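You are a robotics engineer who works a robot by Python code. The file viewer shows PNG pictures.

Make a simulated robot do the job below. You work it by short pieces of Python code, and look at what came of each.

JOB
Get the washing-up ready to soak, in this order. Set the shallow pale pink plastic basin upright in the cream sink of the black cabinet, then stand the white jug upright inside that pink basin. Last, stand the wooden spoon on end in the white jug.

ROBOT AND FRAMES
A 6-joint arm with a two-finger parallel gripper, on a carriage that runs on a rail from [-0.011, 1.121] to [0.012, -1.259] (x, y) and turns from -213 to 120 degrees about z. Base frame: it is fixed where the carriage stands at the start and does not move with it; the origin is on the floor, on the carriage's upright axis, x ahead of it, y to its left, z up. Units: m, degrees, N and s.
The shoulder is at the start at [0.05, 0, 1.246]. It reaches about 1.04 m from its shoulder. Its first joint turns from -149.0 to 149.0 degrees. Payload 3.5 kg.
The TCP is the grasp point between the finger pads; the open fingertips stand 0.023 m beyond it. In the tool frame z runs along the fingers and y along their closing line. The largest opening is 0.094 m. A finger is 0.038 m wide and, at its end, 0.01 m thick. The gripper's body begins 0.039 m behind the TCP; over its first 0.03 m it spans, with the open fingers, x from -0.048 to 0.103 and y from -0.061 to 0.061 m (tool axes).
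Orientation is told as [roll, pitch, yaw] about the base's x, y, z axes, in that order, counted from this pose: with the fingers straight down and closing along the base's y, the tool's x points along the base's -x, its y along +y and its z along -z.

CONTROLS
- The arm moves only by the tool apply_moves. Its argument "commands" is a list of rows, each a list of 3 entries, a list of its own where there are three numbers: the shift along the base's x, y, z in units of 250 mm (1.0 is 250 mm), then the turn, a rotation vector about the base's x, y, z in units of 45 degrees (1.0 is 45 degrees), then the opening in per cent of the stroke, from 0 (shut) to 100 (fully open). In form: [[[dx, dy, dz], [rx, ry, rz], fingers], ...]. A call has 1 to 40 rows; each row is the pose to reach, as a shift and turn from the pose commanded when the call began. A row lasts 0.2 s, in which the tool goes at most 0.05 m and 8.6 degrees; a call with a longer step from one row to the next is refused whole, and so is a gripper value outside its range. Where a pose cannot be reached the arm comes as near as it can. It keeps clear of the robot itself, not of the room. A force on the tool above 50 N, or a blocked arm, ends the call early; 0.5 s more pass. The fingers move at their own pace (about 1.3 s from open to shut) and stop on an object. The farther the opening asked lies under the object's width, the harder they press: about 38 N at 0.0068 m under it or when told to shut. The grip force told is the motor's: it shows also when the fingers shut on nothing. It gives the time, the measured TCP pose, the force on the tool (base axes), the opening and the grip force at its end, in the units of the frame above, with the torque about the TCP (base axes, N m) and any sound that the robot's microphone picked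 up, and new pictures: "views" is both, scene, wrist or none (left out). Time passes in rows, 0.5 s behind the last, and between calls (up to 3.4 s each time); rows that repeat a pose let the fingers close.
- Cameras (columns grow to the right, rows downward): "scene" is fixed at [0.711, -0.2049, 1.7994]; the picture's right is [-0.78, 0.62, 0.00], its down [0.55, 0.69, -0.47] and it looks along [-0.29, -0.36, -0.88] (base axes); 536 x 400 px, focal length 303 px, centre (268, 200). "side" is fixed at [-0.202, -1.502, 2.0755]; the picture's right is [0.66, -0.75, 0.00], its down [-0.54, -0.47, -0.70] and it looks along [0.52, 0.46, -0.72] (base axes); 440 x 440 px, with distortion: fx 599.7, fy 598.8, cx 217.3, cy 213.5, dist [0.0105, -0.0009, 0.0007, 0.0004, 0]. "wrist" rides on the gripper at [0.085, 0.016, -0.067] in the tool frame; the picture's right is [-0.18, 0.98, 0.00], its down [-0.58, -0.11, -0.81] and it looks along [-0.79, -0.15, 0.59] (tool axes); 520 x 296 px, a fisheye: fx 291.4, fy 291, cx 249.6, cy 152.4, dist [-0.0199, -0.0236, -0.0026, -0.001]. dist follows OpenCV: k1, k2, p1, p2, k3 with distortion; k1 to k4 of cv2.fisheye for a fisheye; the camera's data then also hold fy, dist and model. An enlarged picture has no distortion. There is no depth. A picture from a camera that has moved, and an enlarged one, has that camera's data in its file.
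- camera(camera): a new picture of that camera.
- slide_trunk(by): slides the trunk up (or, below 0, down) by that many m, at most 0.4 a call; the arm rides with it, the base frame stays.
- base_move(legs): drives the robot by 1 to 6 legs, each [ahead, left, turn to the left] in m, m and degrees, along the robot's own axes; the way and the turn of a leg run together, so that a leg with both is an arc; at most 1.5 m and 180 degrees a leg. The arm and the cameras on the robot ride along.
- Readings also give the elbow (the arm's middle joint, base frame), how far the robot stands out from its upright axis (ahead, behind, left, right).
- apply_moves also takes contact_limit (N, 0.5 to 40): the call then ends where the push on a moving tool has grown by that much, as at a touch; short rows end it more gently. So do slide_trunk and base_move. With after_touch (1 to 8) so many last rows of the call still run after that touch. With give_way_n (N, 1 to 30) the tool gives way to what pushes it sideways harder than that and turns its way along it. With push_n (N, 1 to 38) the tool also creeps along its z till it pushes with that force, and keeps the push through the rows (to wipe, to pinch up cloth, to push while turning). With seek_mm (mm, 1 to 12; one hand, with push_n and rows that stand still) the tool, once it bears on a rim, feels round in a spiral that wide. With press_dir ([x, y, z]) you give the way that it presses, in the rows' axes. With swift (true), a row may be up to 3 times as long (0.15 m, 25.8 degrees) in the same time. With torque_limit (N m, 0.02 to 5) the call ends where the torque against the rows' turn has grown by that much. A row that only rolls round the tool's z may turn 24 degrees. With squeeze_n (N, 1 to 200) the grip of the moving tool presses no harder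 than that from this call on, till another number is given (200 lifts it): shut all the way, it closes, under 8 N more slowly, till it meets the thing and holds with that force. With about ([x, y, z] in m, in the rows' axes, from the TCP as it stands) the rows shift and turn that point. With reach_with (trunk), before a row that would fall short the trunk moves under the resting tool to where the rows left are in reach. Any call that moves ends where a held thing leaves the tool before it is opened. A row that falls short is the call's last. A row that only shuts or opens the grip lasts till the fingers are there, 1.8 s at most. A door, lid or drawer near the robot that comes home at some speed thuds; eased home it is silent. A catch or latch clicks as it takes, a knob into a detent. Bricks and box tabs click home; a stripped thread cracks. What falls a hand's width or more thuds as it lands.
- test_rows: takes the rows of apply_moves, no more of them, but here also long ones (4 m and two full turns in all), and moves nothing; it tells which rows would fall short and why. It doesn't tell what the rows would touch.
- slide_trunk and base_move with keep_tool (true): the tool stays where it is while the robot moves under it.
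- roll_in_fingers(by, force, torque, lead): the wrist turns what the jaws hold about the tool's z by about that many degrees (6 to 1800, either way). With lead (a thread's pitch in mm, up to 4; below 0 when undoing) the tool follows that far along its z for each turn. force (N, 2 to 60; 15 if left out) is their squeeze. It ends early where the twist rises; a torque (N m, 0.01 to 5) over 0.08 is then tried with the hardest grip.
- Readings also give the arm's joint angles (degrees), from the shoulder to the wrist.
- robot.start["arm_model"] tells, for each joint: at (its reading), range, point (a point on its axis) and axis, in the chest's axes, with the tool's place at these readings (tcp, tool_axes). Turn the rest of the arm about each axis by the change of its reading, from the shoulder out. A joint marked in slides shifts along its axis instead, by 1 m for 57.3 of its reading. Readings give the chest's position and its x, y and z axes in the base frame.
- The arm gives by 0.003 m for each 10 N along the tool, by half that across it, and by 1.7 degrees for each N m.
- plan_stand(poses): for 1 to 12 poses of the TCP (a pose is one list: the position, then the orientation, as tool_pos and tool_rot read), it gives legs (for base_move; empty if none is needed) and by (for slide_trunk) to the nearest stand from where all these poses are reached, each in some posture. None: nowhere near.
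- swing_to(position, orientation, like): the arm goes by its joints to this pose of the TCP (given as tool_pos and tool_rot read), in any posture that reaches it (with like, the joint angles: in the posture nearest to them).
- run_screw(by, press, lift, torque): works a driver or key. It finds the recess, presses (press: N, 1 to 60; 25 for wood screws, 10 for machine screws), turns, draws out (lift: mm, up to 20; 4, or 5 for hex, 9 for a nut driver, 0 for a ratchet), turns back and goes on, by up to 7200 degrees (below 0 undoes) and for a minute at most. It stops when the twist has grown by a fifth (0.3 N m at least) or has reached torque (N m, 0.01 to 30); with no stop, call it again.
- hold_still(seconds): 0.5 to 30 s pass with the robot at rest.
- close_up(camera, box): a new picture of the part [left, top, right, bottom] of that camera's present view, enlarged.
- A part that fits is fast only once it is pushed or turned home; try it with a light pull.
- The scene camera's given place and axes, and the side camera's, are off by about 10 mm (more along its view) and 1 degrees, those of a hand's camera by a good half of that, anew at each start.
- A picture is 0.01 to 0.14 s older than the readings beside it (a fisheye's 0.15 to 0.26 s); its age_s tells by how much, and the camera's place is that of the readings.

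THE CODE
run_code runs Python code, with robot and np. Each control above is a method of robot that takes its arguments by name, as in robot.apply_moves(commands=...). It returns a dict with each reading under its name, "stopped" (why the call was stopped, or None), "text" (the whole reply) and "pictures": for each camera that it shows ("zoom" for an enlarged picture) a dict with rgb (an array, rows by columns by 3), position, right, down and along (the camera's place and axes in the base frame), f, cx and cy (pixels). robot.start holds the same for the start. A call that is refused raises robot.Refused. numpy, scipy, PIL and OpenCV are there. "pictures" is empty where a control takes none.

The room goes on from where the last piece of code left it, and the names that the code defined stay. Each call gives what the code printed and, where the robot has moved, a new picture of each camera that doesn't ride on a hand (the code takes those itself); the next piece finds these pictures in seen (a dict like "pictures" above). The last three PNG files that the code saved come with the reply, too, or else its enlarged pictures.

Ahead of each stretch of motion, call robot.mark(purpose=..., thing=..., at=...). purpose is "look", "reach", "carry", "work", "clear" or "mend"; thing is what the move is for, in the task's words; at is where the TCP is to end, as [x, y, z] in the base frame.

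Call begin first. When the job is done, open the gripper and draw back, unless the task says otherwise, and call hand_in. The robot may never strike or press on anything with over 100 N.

Request:
begin()

```text
The code runs in /workdir/runs/start0.
time: 0.0
tool_pos: [0.0223, -0.5013, 1.0725]
tool_rot: [0.0, 0.0, -0.1]
wrist_force: [0.0, 0.3, 0.4]
torque: [0.03, 0.0, 0.02]
width: 0.0941
grip_force: 0.1
joint angles: [93.1, 0.0, 2.9, 2.9, 0.0, -90.0, -93.1]
elbow: [0.029, -0.3994, 1.243]
trunk travel left (down, up): [-0.771, 0.199]
robot x, y, heading: [0.0022, 0.0015, -0.1]
stands out: [0.218, 0.218, 1.332, 1.47]
chest position: [-0.0001, -0.0004, 1.2449]
chest axes: [[1.0, 0.0, 0.0], [0.0, 1.0, 0.0], [0.0, 0.0, 1.0]]
at 0 s; pictures: scene, side
```

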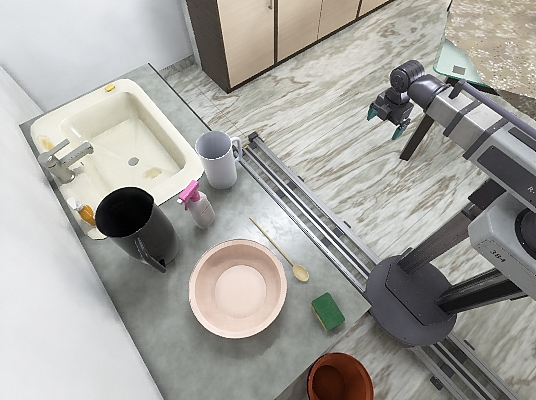

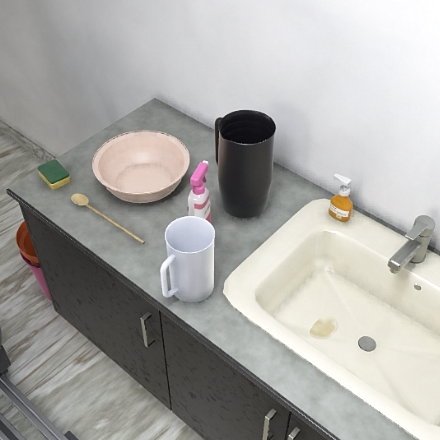

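```python
import json
from PIL import Image
for k,v in robot.start.items():
    if k=='pictures':
        for c,p in v.items():
            print(c,{a:(b if a!='rgb' else b.shape) for a,b in p.items()})
    else: print(k,v)
def save(p,name,s=1):
    im=Image.fromarray(np.asarray(p['rgb']).astype(np.uint8))
    if s!=1: im=im.resize((int(im.width*s),int(im.height*s)),Image.LANCZOS)
    im.save(name)
save(robot.start['pictures']['scene'],'a.png',2.5)
save(robot.start['pictures']['side'],'b.png',2.5)
r=robot.camera(camera='wrist')
save(r['pictures']['wrist'],'c.png',2)
print({a:(b if a!='rgb' else b.shape) for a,b in r['pictures']['wrist'].items()})
```

```text
stopped None
text time: 0.0
tool_pos: [0.0223, -0.5013, 1.0725]
tool_rot: [0.0, 0.0, -0.1]
wrist_force: [0.0, 0.3, 0.4]
torque: [0.03, 0.0, 0.02]
width: 0.0941
grip_force: 0.1
joint angles: [93.1, 0.0, 2.9, 2.9, 0.0, -90.0, -93.1]
elbow: [0.029, -0.3994, 1.243]
trunk travel left (down, up): [-0.771, 0.199]
robot x, y, heading: [0.0022, 0.0015, -0.1]
stands out: [0.218, 0.218, 1.332, 1.47]
chest position: [-0.0001, -0.0004, 1.2449]
chest axes: [[1.0, 0.0, 0.0], [0.0, 1.0, 0.0], [0.0, 0.0, 1.0]]
time 0.0
tool_pos [0.0223, -0.5013, 1.0725]
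tool_rot [0.0, 0.0, -0.1]
wrist_force [0.0, 0.3, 0.4]
torque [0.03, 0.0, 0.02]
width 0.0941
grip_force 0.1
joint angles [93.1, 0.0, 2.9, 2.9, 0.0, -90.0, -93.1]
elbow [0.029, -0.3994, 1.243]
trunk travel left (down, up) [-0.771, 0.199]
robot x, y, heading [0.0022, 0.0015, -0.1]
stands out [0.218, 0.218, 1.332, 1.47]
chest position [-0.0001, -0.0004, 1.2449]
chest axes [[1.0, 0.0, 0.0], [0.0, 1.0, 0.0], [0.0, 0.0, 1.0]]
scene {'position': array([ 0.711 , -0.2049,  1.7994]), 'right': array([-0.7831,  0.6219,  0.    ]), 'down': array([ 0.5503,  0.6929, -0.4658]), 'along': array([-0.2897, -0.3648, -0.8849]), 'f': 303.4, 'cx': 268.0, 'cy': 200.0, 'age_s': 0.098, 'rgb': (400, 536, 3)}
wrist {'position': array([-0.0625, -0.486 ,  1.1411]), 'right': array([ 1.838e-01,  9.830e-01, -2.000e-04]), 'down': array([ 0.5814, -0.1085,  0.8064]), 'along': array([ 0.7926, -0.1484, -0.5914]), 'f': 291.4, 'cx': 249.6, 'cy': 152.4, 'fy': 291.0, 'dist': array([-0.0199, -0.0236, -0.0026, -0.001 ]), 'model': 'fisheye', 'age_s': 0.232, 'rgb': (296, 520, 3)}
side {'position': array([-0.202 , -1.502 ,  2.0755]), 'right': array([ 0.6632, -0.7484,  0.    ]), 'down': array([-0.5352, -0.4743, -0.699 ]), 'along': array([ 0.5231,  0.4636, -0.7151]), 'f': 599.7, 'cx': 217.3, 'cy': 213.5, 'fy': 598.8, 'dist': array([ 0.0105, -0.0009,  0.0007,  0.0004,  0.    ]), 'model': 'radial', 'age_s': 0.082, 'rgb': (440, 440, 3)}
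arm_model {'at': [93.1, 0.0, 2.94, 2.94, -0.01, -89.98, -93.09], 'range': [[-147.0, 147.0], [0.0, 0.0], [0.0, 14.0], [0.0, 14.0], [-164.0, 164.0], [-115.0, 115.0], [-172.0, 172.0]], 'point': [[0.05, 0.0, -0.11], [0.05, 0.0, 0.0], [0.0321, -0.3308, 0.0], [0.0282, -0.4019, 0.0], [0.0282, -0.4019, 0.0], [0.0228, -0.5018, 0.0], [0.0228, -0.5018, -0.065]], 'axis': [[0.0, 0.0, -1.0], [0.0, 0.0, 0.0], [-0.0541, -0.9985, 0.0], [-0.0541, -0.9985, 0.0], [-0.0541, -0.9985, 0.0], [-0.9985, 0.0541, 0.0002], [-0.0002, -0.0003, -1.0]], 'slides': [False, False, True, True, False, False, False], 'tcp': [0.0228, -0.5018, -0.172], 'tool_axes': [[-1.0, 0.0002, 0.0002], [0.0002, 1.0, -0.0003], [-0.0002, -0.0003, -1.0]]}
{'position': array([-0.0625, -0.486 ,  1.1411]), 'right': array([ 1.838e-01,  9.830e-01, -2.000e-04]), 'down': array([ 0.5814, -0.1085,  0.8064]), 'along': array([ 0.7926, -0.1484, -0.5914]), 'f': 291.4, 'cx': 249.6, 'cy': 152.4, 'fy': 291.0, 'dist': array([-0.0199, -0.0236, -0.0026, -0.001 ]), 'model': 'fisheye', 'age_s': 0.232, 'rgb': (296, 520, 3)}
at 0 s; pictures: a.png, b.png, c.png
```

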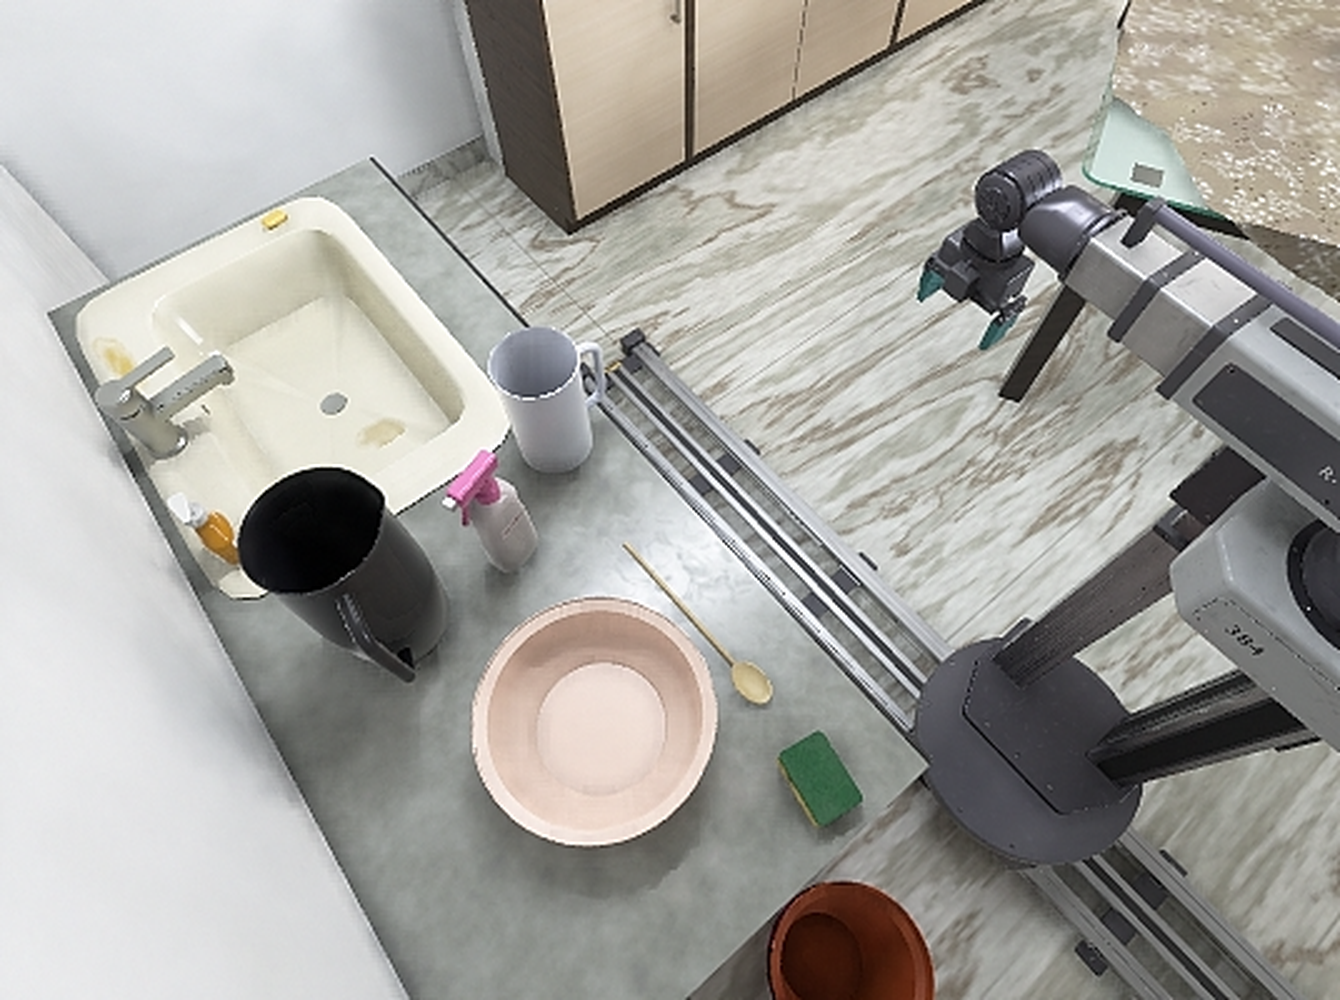

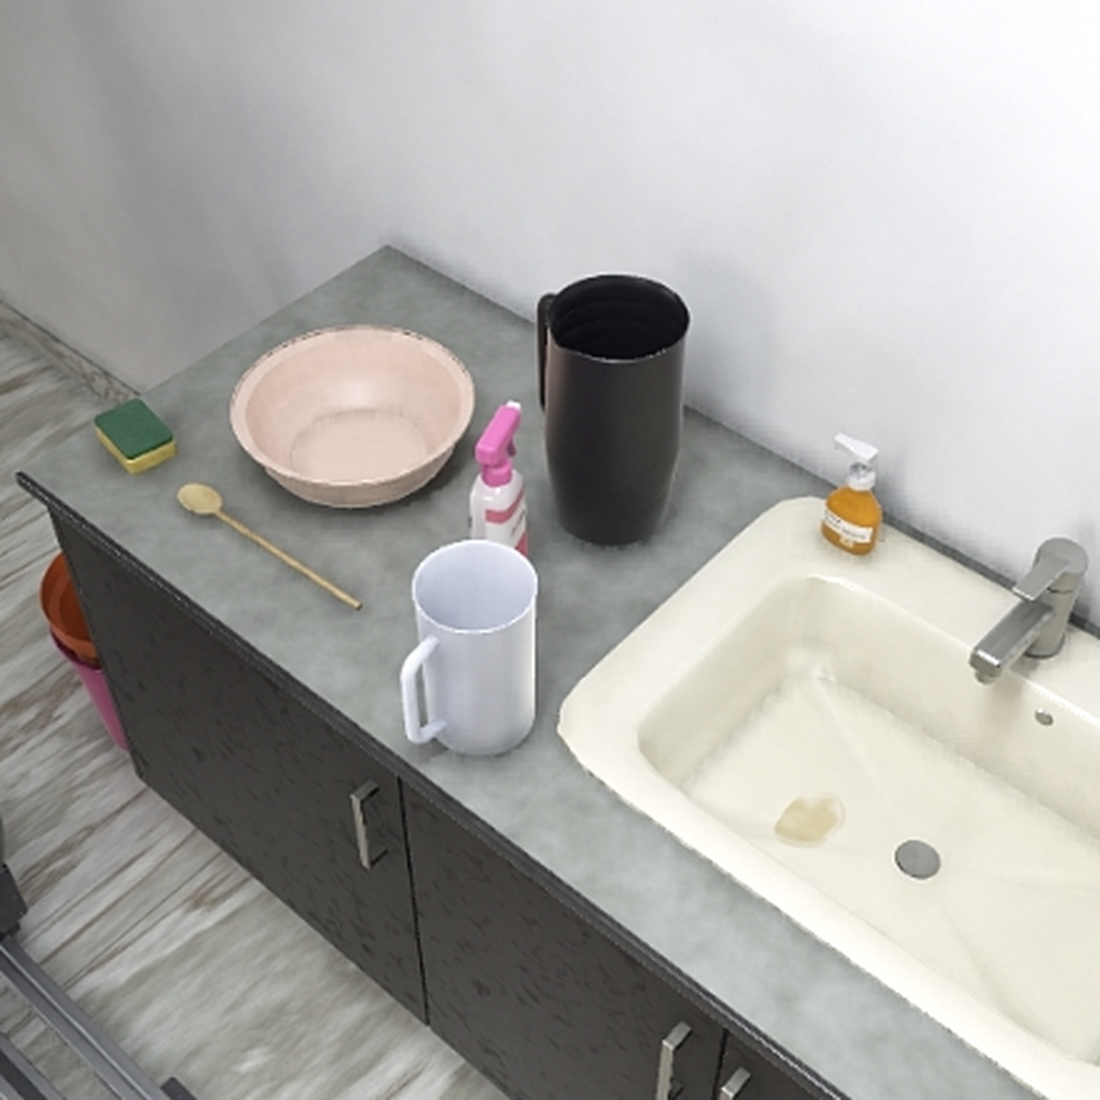

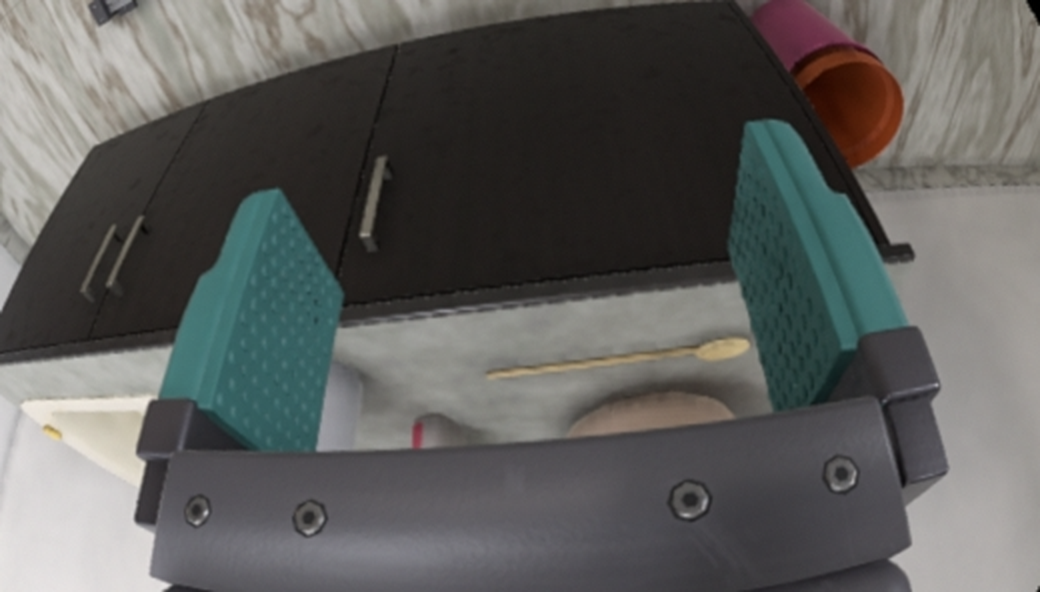

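```python
import cv2
P0=robot.start['pictures']
def ray(p,u,v):
    f=p['f']; fy=p.get('fy',f)
    K=np.array([[f,0,p['cx']],[0,fy,p['cy']],[0,0,1.]])
    pt=np.array([[[u,v]]],float)
    if p.get('model')=='fisheye':
        x,y=cv2.fisheye.undistortPoints(pt,K,np.array(p['dist'],float))[0,0]
    elif p.get('model')=='radial':
        x,y=cv2.undistortPoints(pt,K,np.array(p['dist'],float))[0,0]
    else:
        x,y=(u-p['cx'])/f,(v-p['cy'])/fy
    d=np.array(p['right'])*x+np.array(p['down'])*y+np.array(p['along'])
    return np.array(p['position'],float),d/np.linalg.norm(d)
def proj(p,X):
    X=np.atleast_2d(np.array(X,float))
    R=np.array([p['right'],p['down'],p['along']],float)
    c=(X-np.array(p['position']))@R.T
    f=p['f']; fy=p.get('fy',f)
    K=np.array([[f,0,p['cx']],[0,fy,p['cy']],[0,0,1.]])
    if p.get('model')=='fisheye':
        uv=cv2.fisheye.projectPoints(c.reshape(-1,1,3),np.zeros(3),np.zeros(3),K,np.array(p['dist'],float))[0].reshape(-1,2)
    elif p.get('model')=='radial':
        uv=cv2.projectPoints(c.reshape(-1,1,3),np.zeros(3),np.zeros(3),K,np.array(p['dist'],float))[0].reshape(-1,2)
    else:
        uv=np.c_[f*c[:,0]/c[:,2]+p['cx'],fy*c[:,1]/c[:,2]+p['cy']]
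    return uv
def tri(*obs):
    A=np.zeros((3,3));b=np.zeros(3);rs=[]
    for p,u,v in obs:
        o,d=ray(p,u,v);M=np.eye(3)-np.outer(d,d);A+=M;b+=M@o;rs.append((o,M))
    X=np.linalg.solve(A,b)
    return X,[float(np.linalg.norm(M@(X-o))) for o,M in rs]
def onz(p,u,v,z):
    o,d=ray(p,u,v);return o+d*(z-o[2])/d[2]
Z={}
def zoom(cam,box,name):
    r=robot.close_up(camera=cam,box=box);p=r['pictures']['zoom'];Z[name]=p
    print(name,{a:(b if a!='rgb' else b.shape) for a,b in p.items()})
    save(p,name+'.png')
    return p
zoom('scene',[175,200,355,350],'s1')
zoom('side',[30,110,200,260],'d1')
np.set_printoptions(precision=4,suppress=True)
S=P0['scene'];D=P0['side'];W=P0['wrist']
print('spoon tip',tri((S,626/2.5,545/2.5),(D,360/2.5,606/2.5)))
print('drain',tri((S,333/2.5,404/2.5),(D,917/2.5,859/2.5)))
print('corner',tri((S,927/2.5,765/2.5),(D,19/2.5,474/2.5)))
```

```text
s1 {'position': array([ 0.711 , -0.2049,  1.7994]), 'right': array([-0.7831,  0.6219,  0.    ]), 'down': array([ 0.5503,  0.6929, -0.4658]), 'along': array([-0.2897, -0.3648, -0.8849]), 'f': 809.0, 'cx': 276.0, 'cy': 0.0, 'age_s': 0.098, 'rgb': (400, 536, 3)}
d1 {'position': array([-0.202 , -1.502 ,  2.0755]), 'right': array([ 0.6632, -0.7484,  0.    ]), 'down': array([-0.5352, -0.4743, -0.699 ]), 'along': array([ 0.5231,  0.4636, -0.7151]), 'f': 1552.8, 'cx': 484.6, 'cy': 293.8, 'age_s': 0.082, 'rgb': (440, 440, 3)}
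spoon tip (array([ 0.4907, -0.5996,  0.8138]), [0.010298688845772471, 0.01029868884577239])
drain (array([ 0.7077, -1.2131,  0.6721]), [0.01594901494134085, 0.01594901494134081])
corner (array([ 0.3719, -0.1248,  0.8079]), [0.005051389331182808, 0.005051389331182766])
at 0 s; pictures: s1.png, d1.png
```

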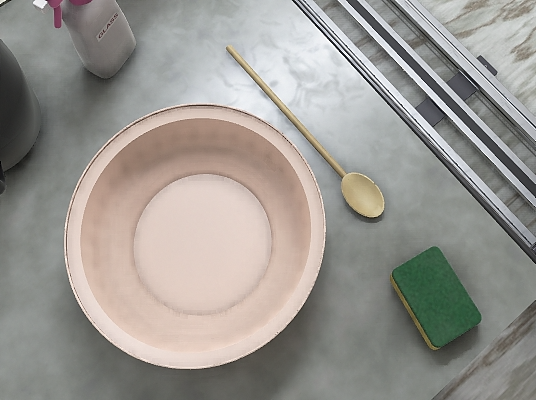

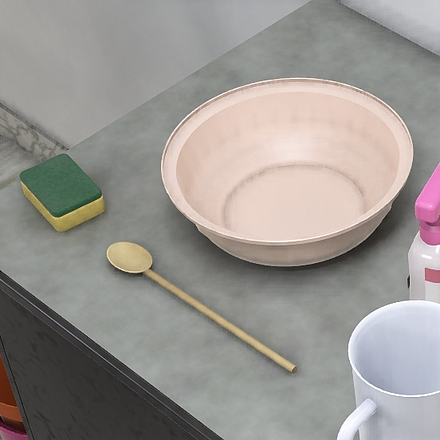

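```python
def zoom(cam,box,name,s=2):
    r=robot.close_up(camera=cam,box=box);p=r['pictures']['zoom'];Z[name]=p
    save(p,name+'.png',s)
    return p
zoom('scene',[15,60,215,210],'s2')
zoom('side',[215,165,440,390],'d2')
zoom('scene',[160,120,280,240],'s3');
```

```text
at 0 s; pictures: s2.png, d2.png, s3.png
```

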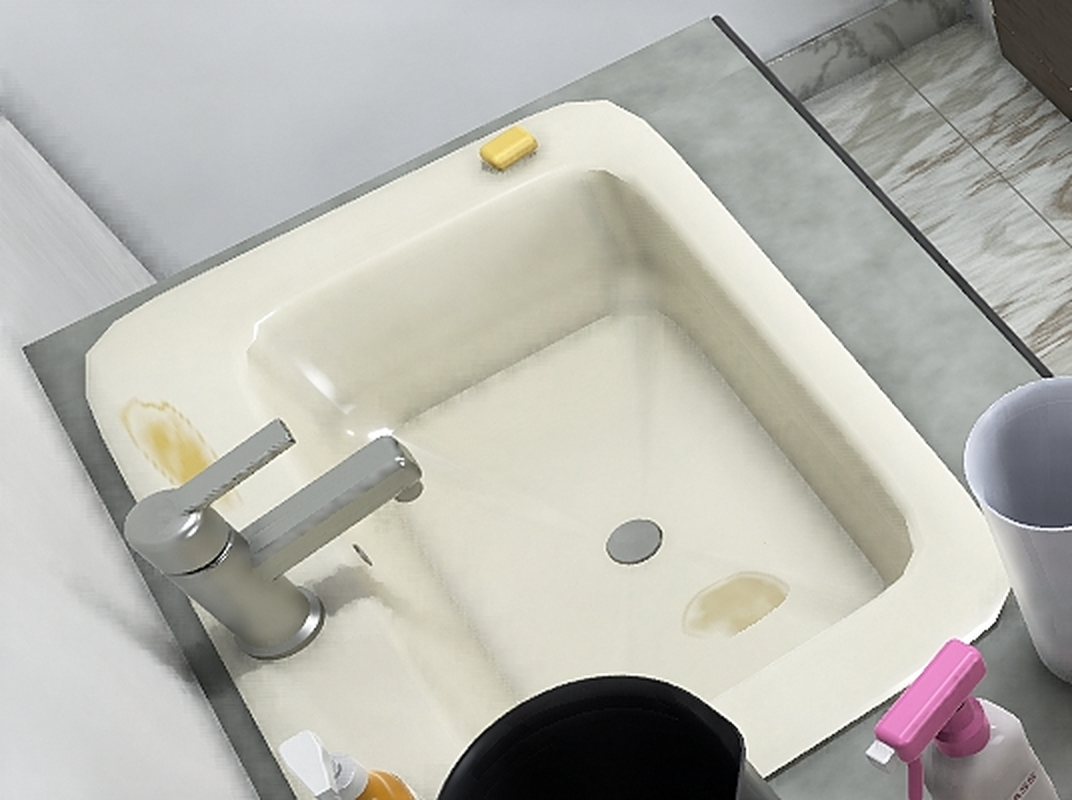

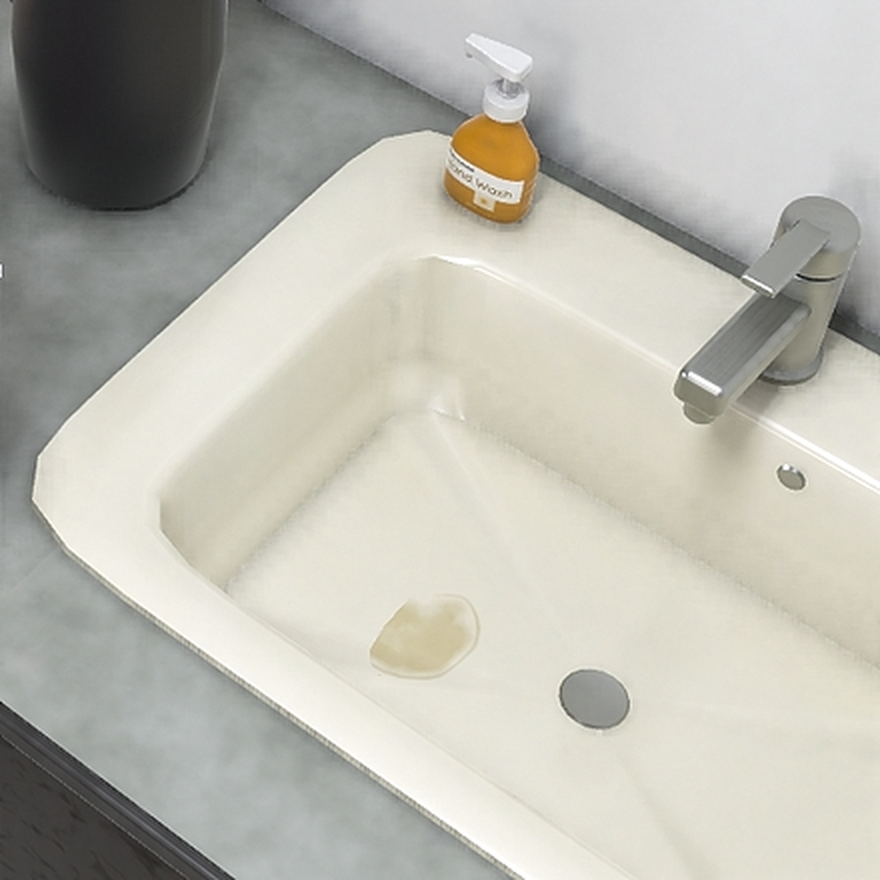

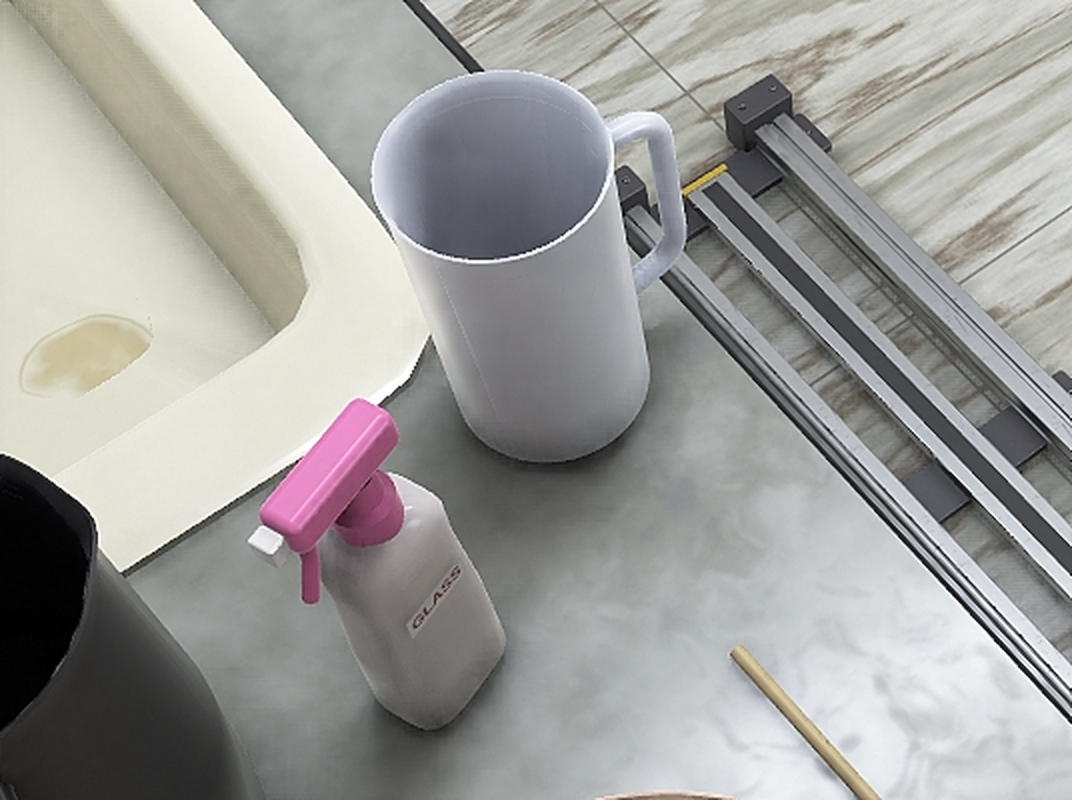

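```python
zoom('side',[135,150,295,310],'d3')
zoom('scene',[350,55,450,145],'s4')
zoom('wrist',[150,60,400,230],'w1');
print({a:(b if a!='rgb' else b.shape) for a,b in Z['w1'].items()})
```

```text
{'position': array([-0.0625, -0.486 ,  1.1411]), 'right': array([ 0.1838,  0.983 , -0.0002]), 'down': array([ 0.5814, -0.1085,  0.8064]), 'along': array([ 0.7926, -0.1484, -0.5914]), 'f': 535.7, 'cx': 198.9, 'cy': 276.8, 'age_s': 0.232, 'rgb': (520, 520, 3)}
at 0 s; pictures: d3.png, s4.png, w1.png
```

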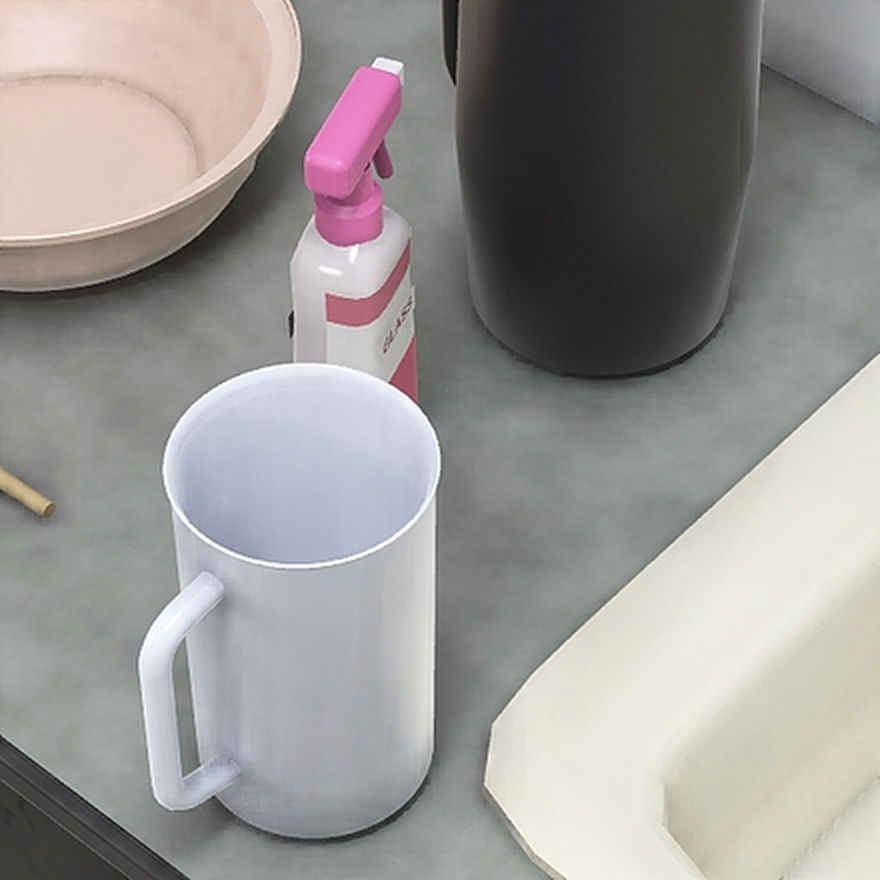

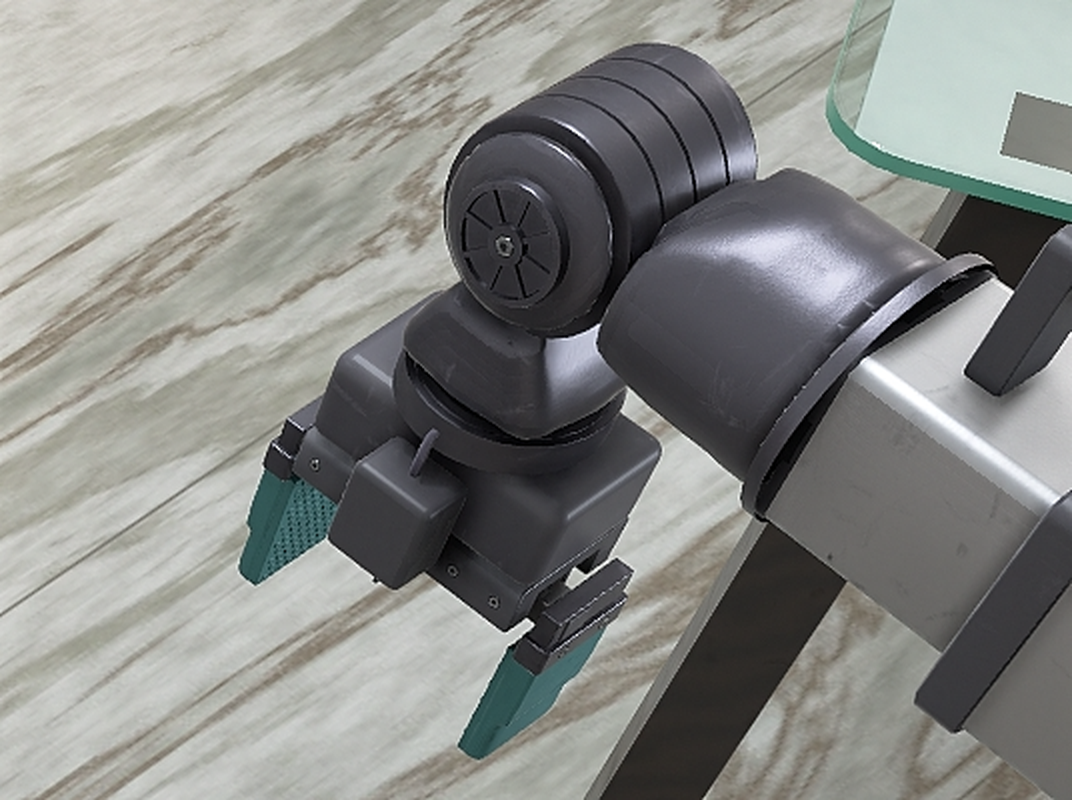

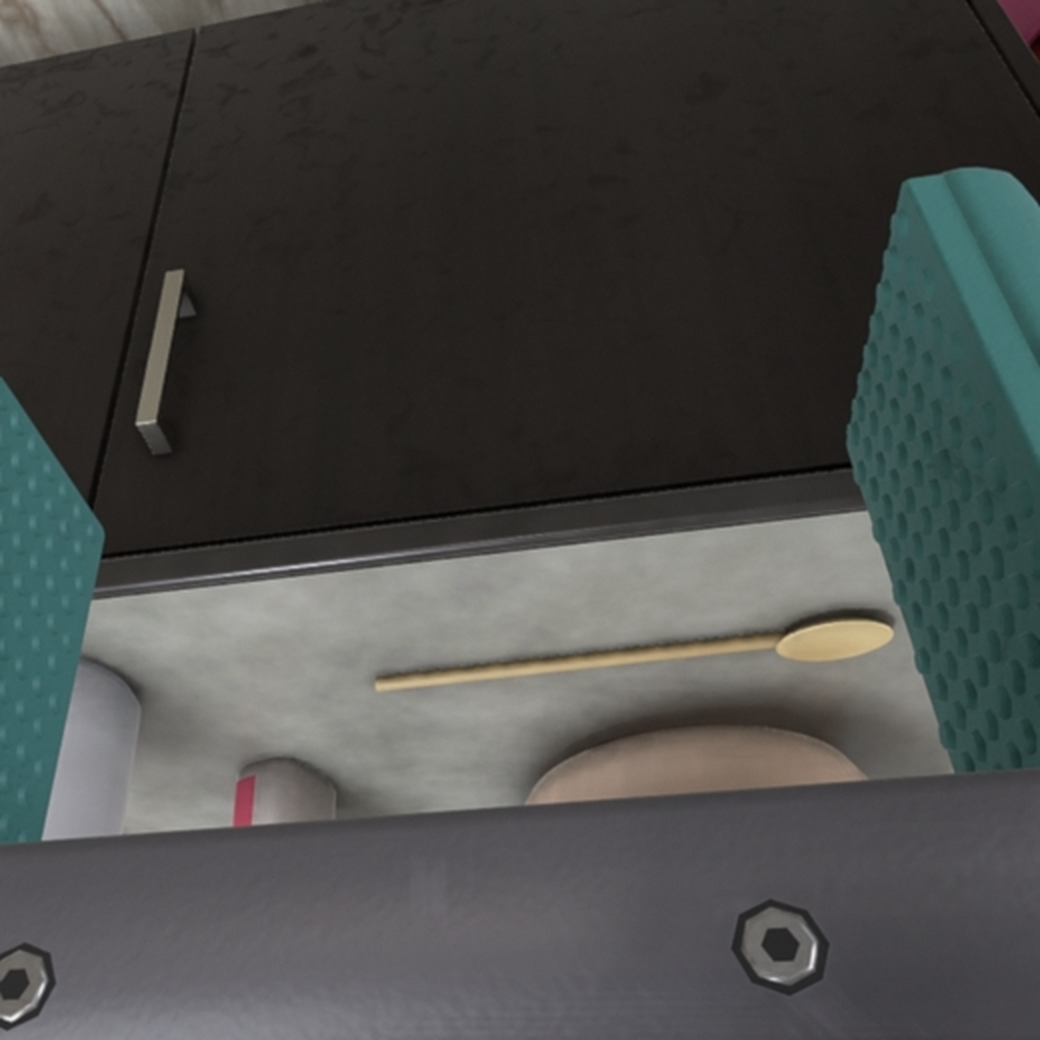

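```python
from scipy.spatial.transform import Rotation as Rot
R0=np.diag([-1.,1,-1])
def toolR(rpy): return Rot.from_euler('xyz',rpy,degrees=True).as_matrix()@R0
def rpy_of(R): return Rot.from_matrix(R@R0.T).as_euler('xyz',degrees=True)
tp=np.array(robot.start['tool_pos']);tR=toolR(robot.start['tool_rot'])
for x in (-.019,.019):
  for y in (-.057,-.047,.047,.057):
    X=tp+tR@np.array([x,y,.023]);print(x,y,proj(Z['s4'],X)*2,proj(W,X)*2, proj(Z['w1'],X)*2)
for d in (0,.04,.05,.06):
    print(proj(Z['s4'],np.array([0.0228,-0.5018,1.2449])+d*np.array([0.9985,-0.0541,0]))*2)
zoom('side',[0,140,100,240],'d4')
zoom('scene',[290,260,390,350],'s5')
zoom('wrist',[380,60,500,180],'w2');
```

```text
-0.019 -0.057 [[195.5022 566.7043]] [[301.6971 283.0897]] [[ 18.876 511.89 ]]
-0.019 -0.047 [[215.6221 583.0566]] [[335.2544 278.4075]] [[ 87.3938 503.5612]]
-0.019 0.047 [[412.3232 742.9244]] [[709.6829 234.0729]] [[806.172 416.189]]
-0.019 0.057 [[434.0902 760.6154]] [[748.316  230.3421]] [[891.6077 405.8037]]
0.019 -0.057 [[266.8846 518.2515]] [[233.0779 179.3386]] [[-142.1015  298.7173]]
0.019 -0.047 [[287.0444 534.2449]] [[270.201  170.2188]] [[-57.7597 285.5026]]
0.019 0.047 [[484.0498 690.5358]] [[723.0377 103.5375]] [[854.2679 142.6051]]
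0.019 0.057 [[505.8407 707.8233]] [[769.4002 101.3386]] [[966.0956 125.0838]]
[[559.2706 187.1604]]
[[463.9539 242.2003]]
[[439.7156 256.1966]]
[[415.3103 270.2893]]
at 0 s; pictures: d4.png, s5.png, w2.png
```

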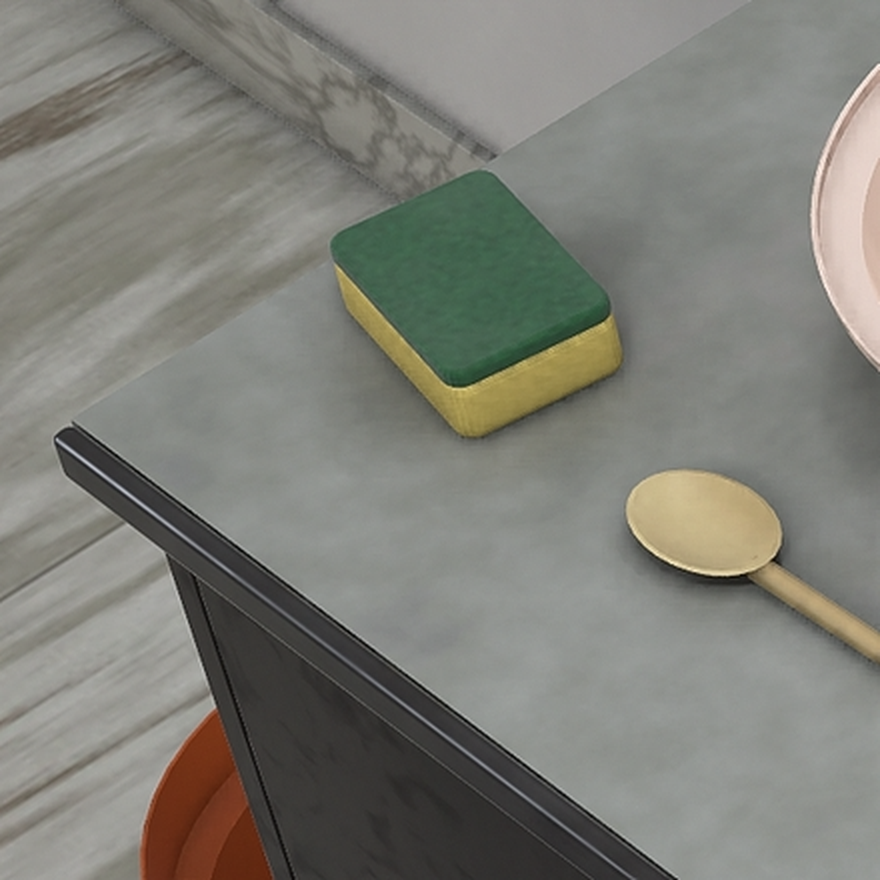

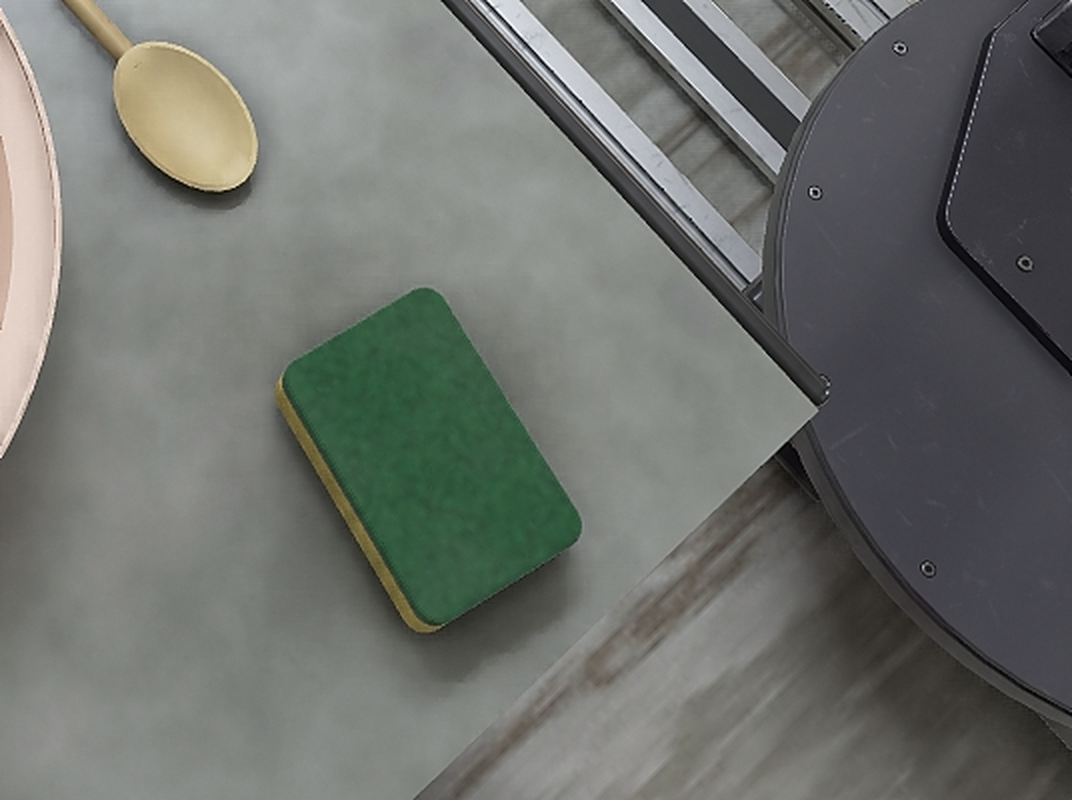

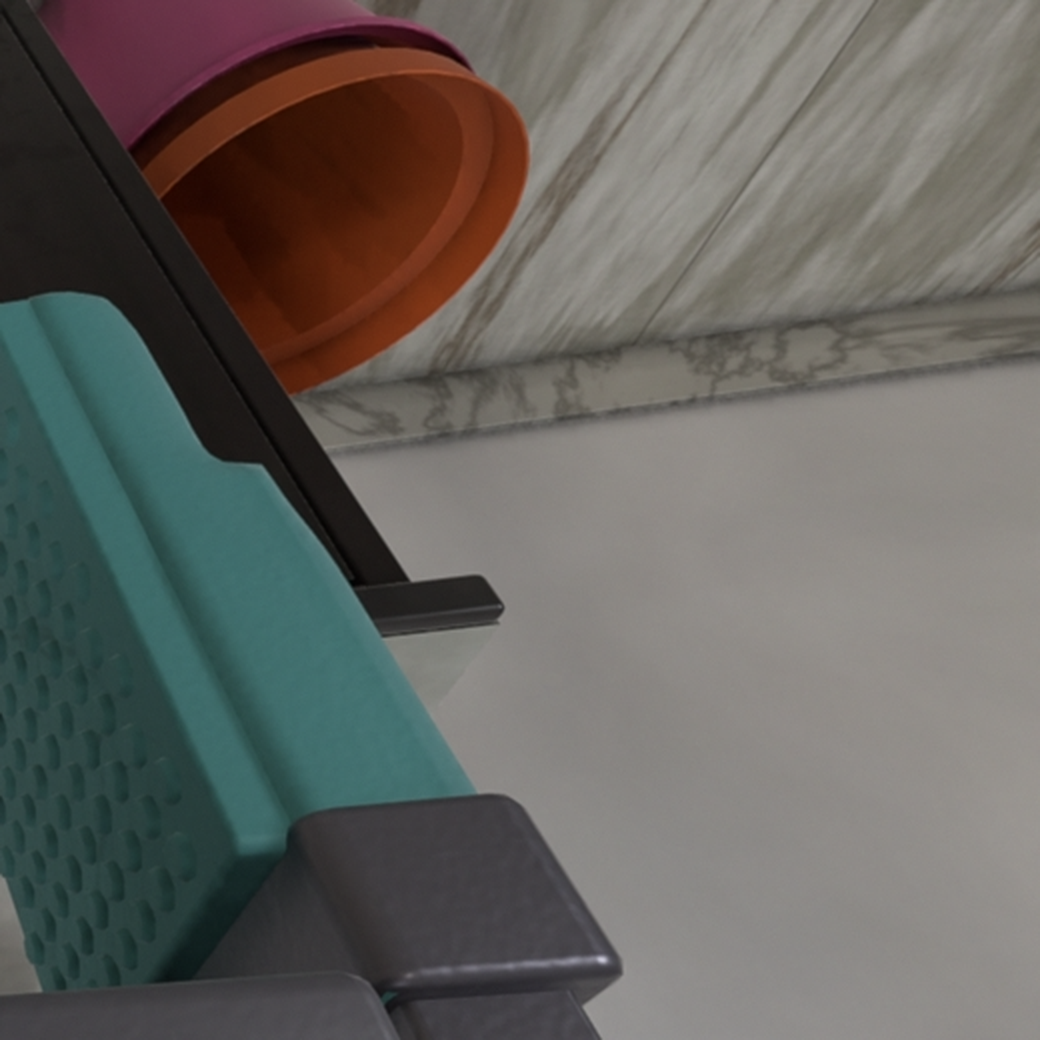

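```python
zoom('side',[110,280,310,440],'d5')
zoom('wrist',[0,80,160,240],'w3')
zoom('side',[85,95,285,225],'d6');
```

```text
at 0 s; pictures: d5.png, w3.png, d6.png
```

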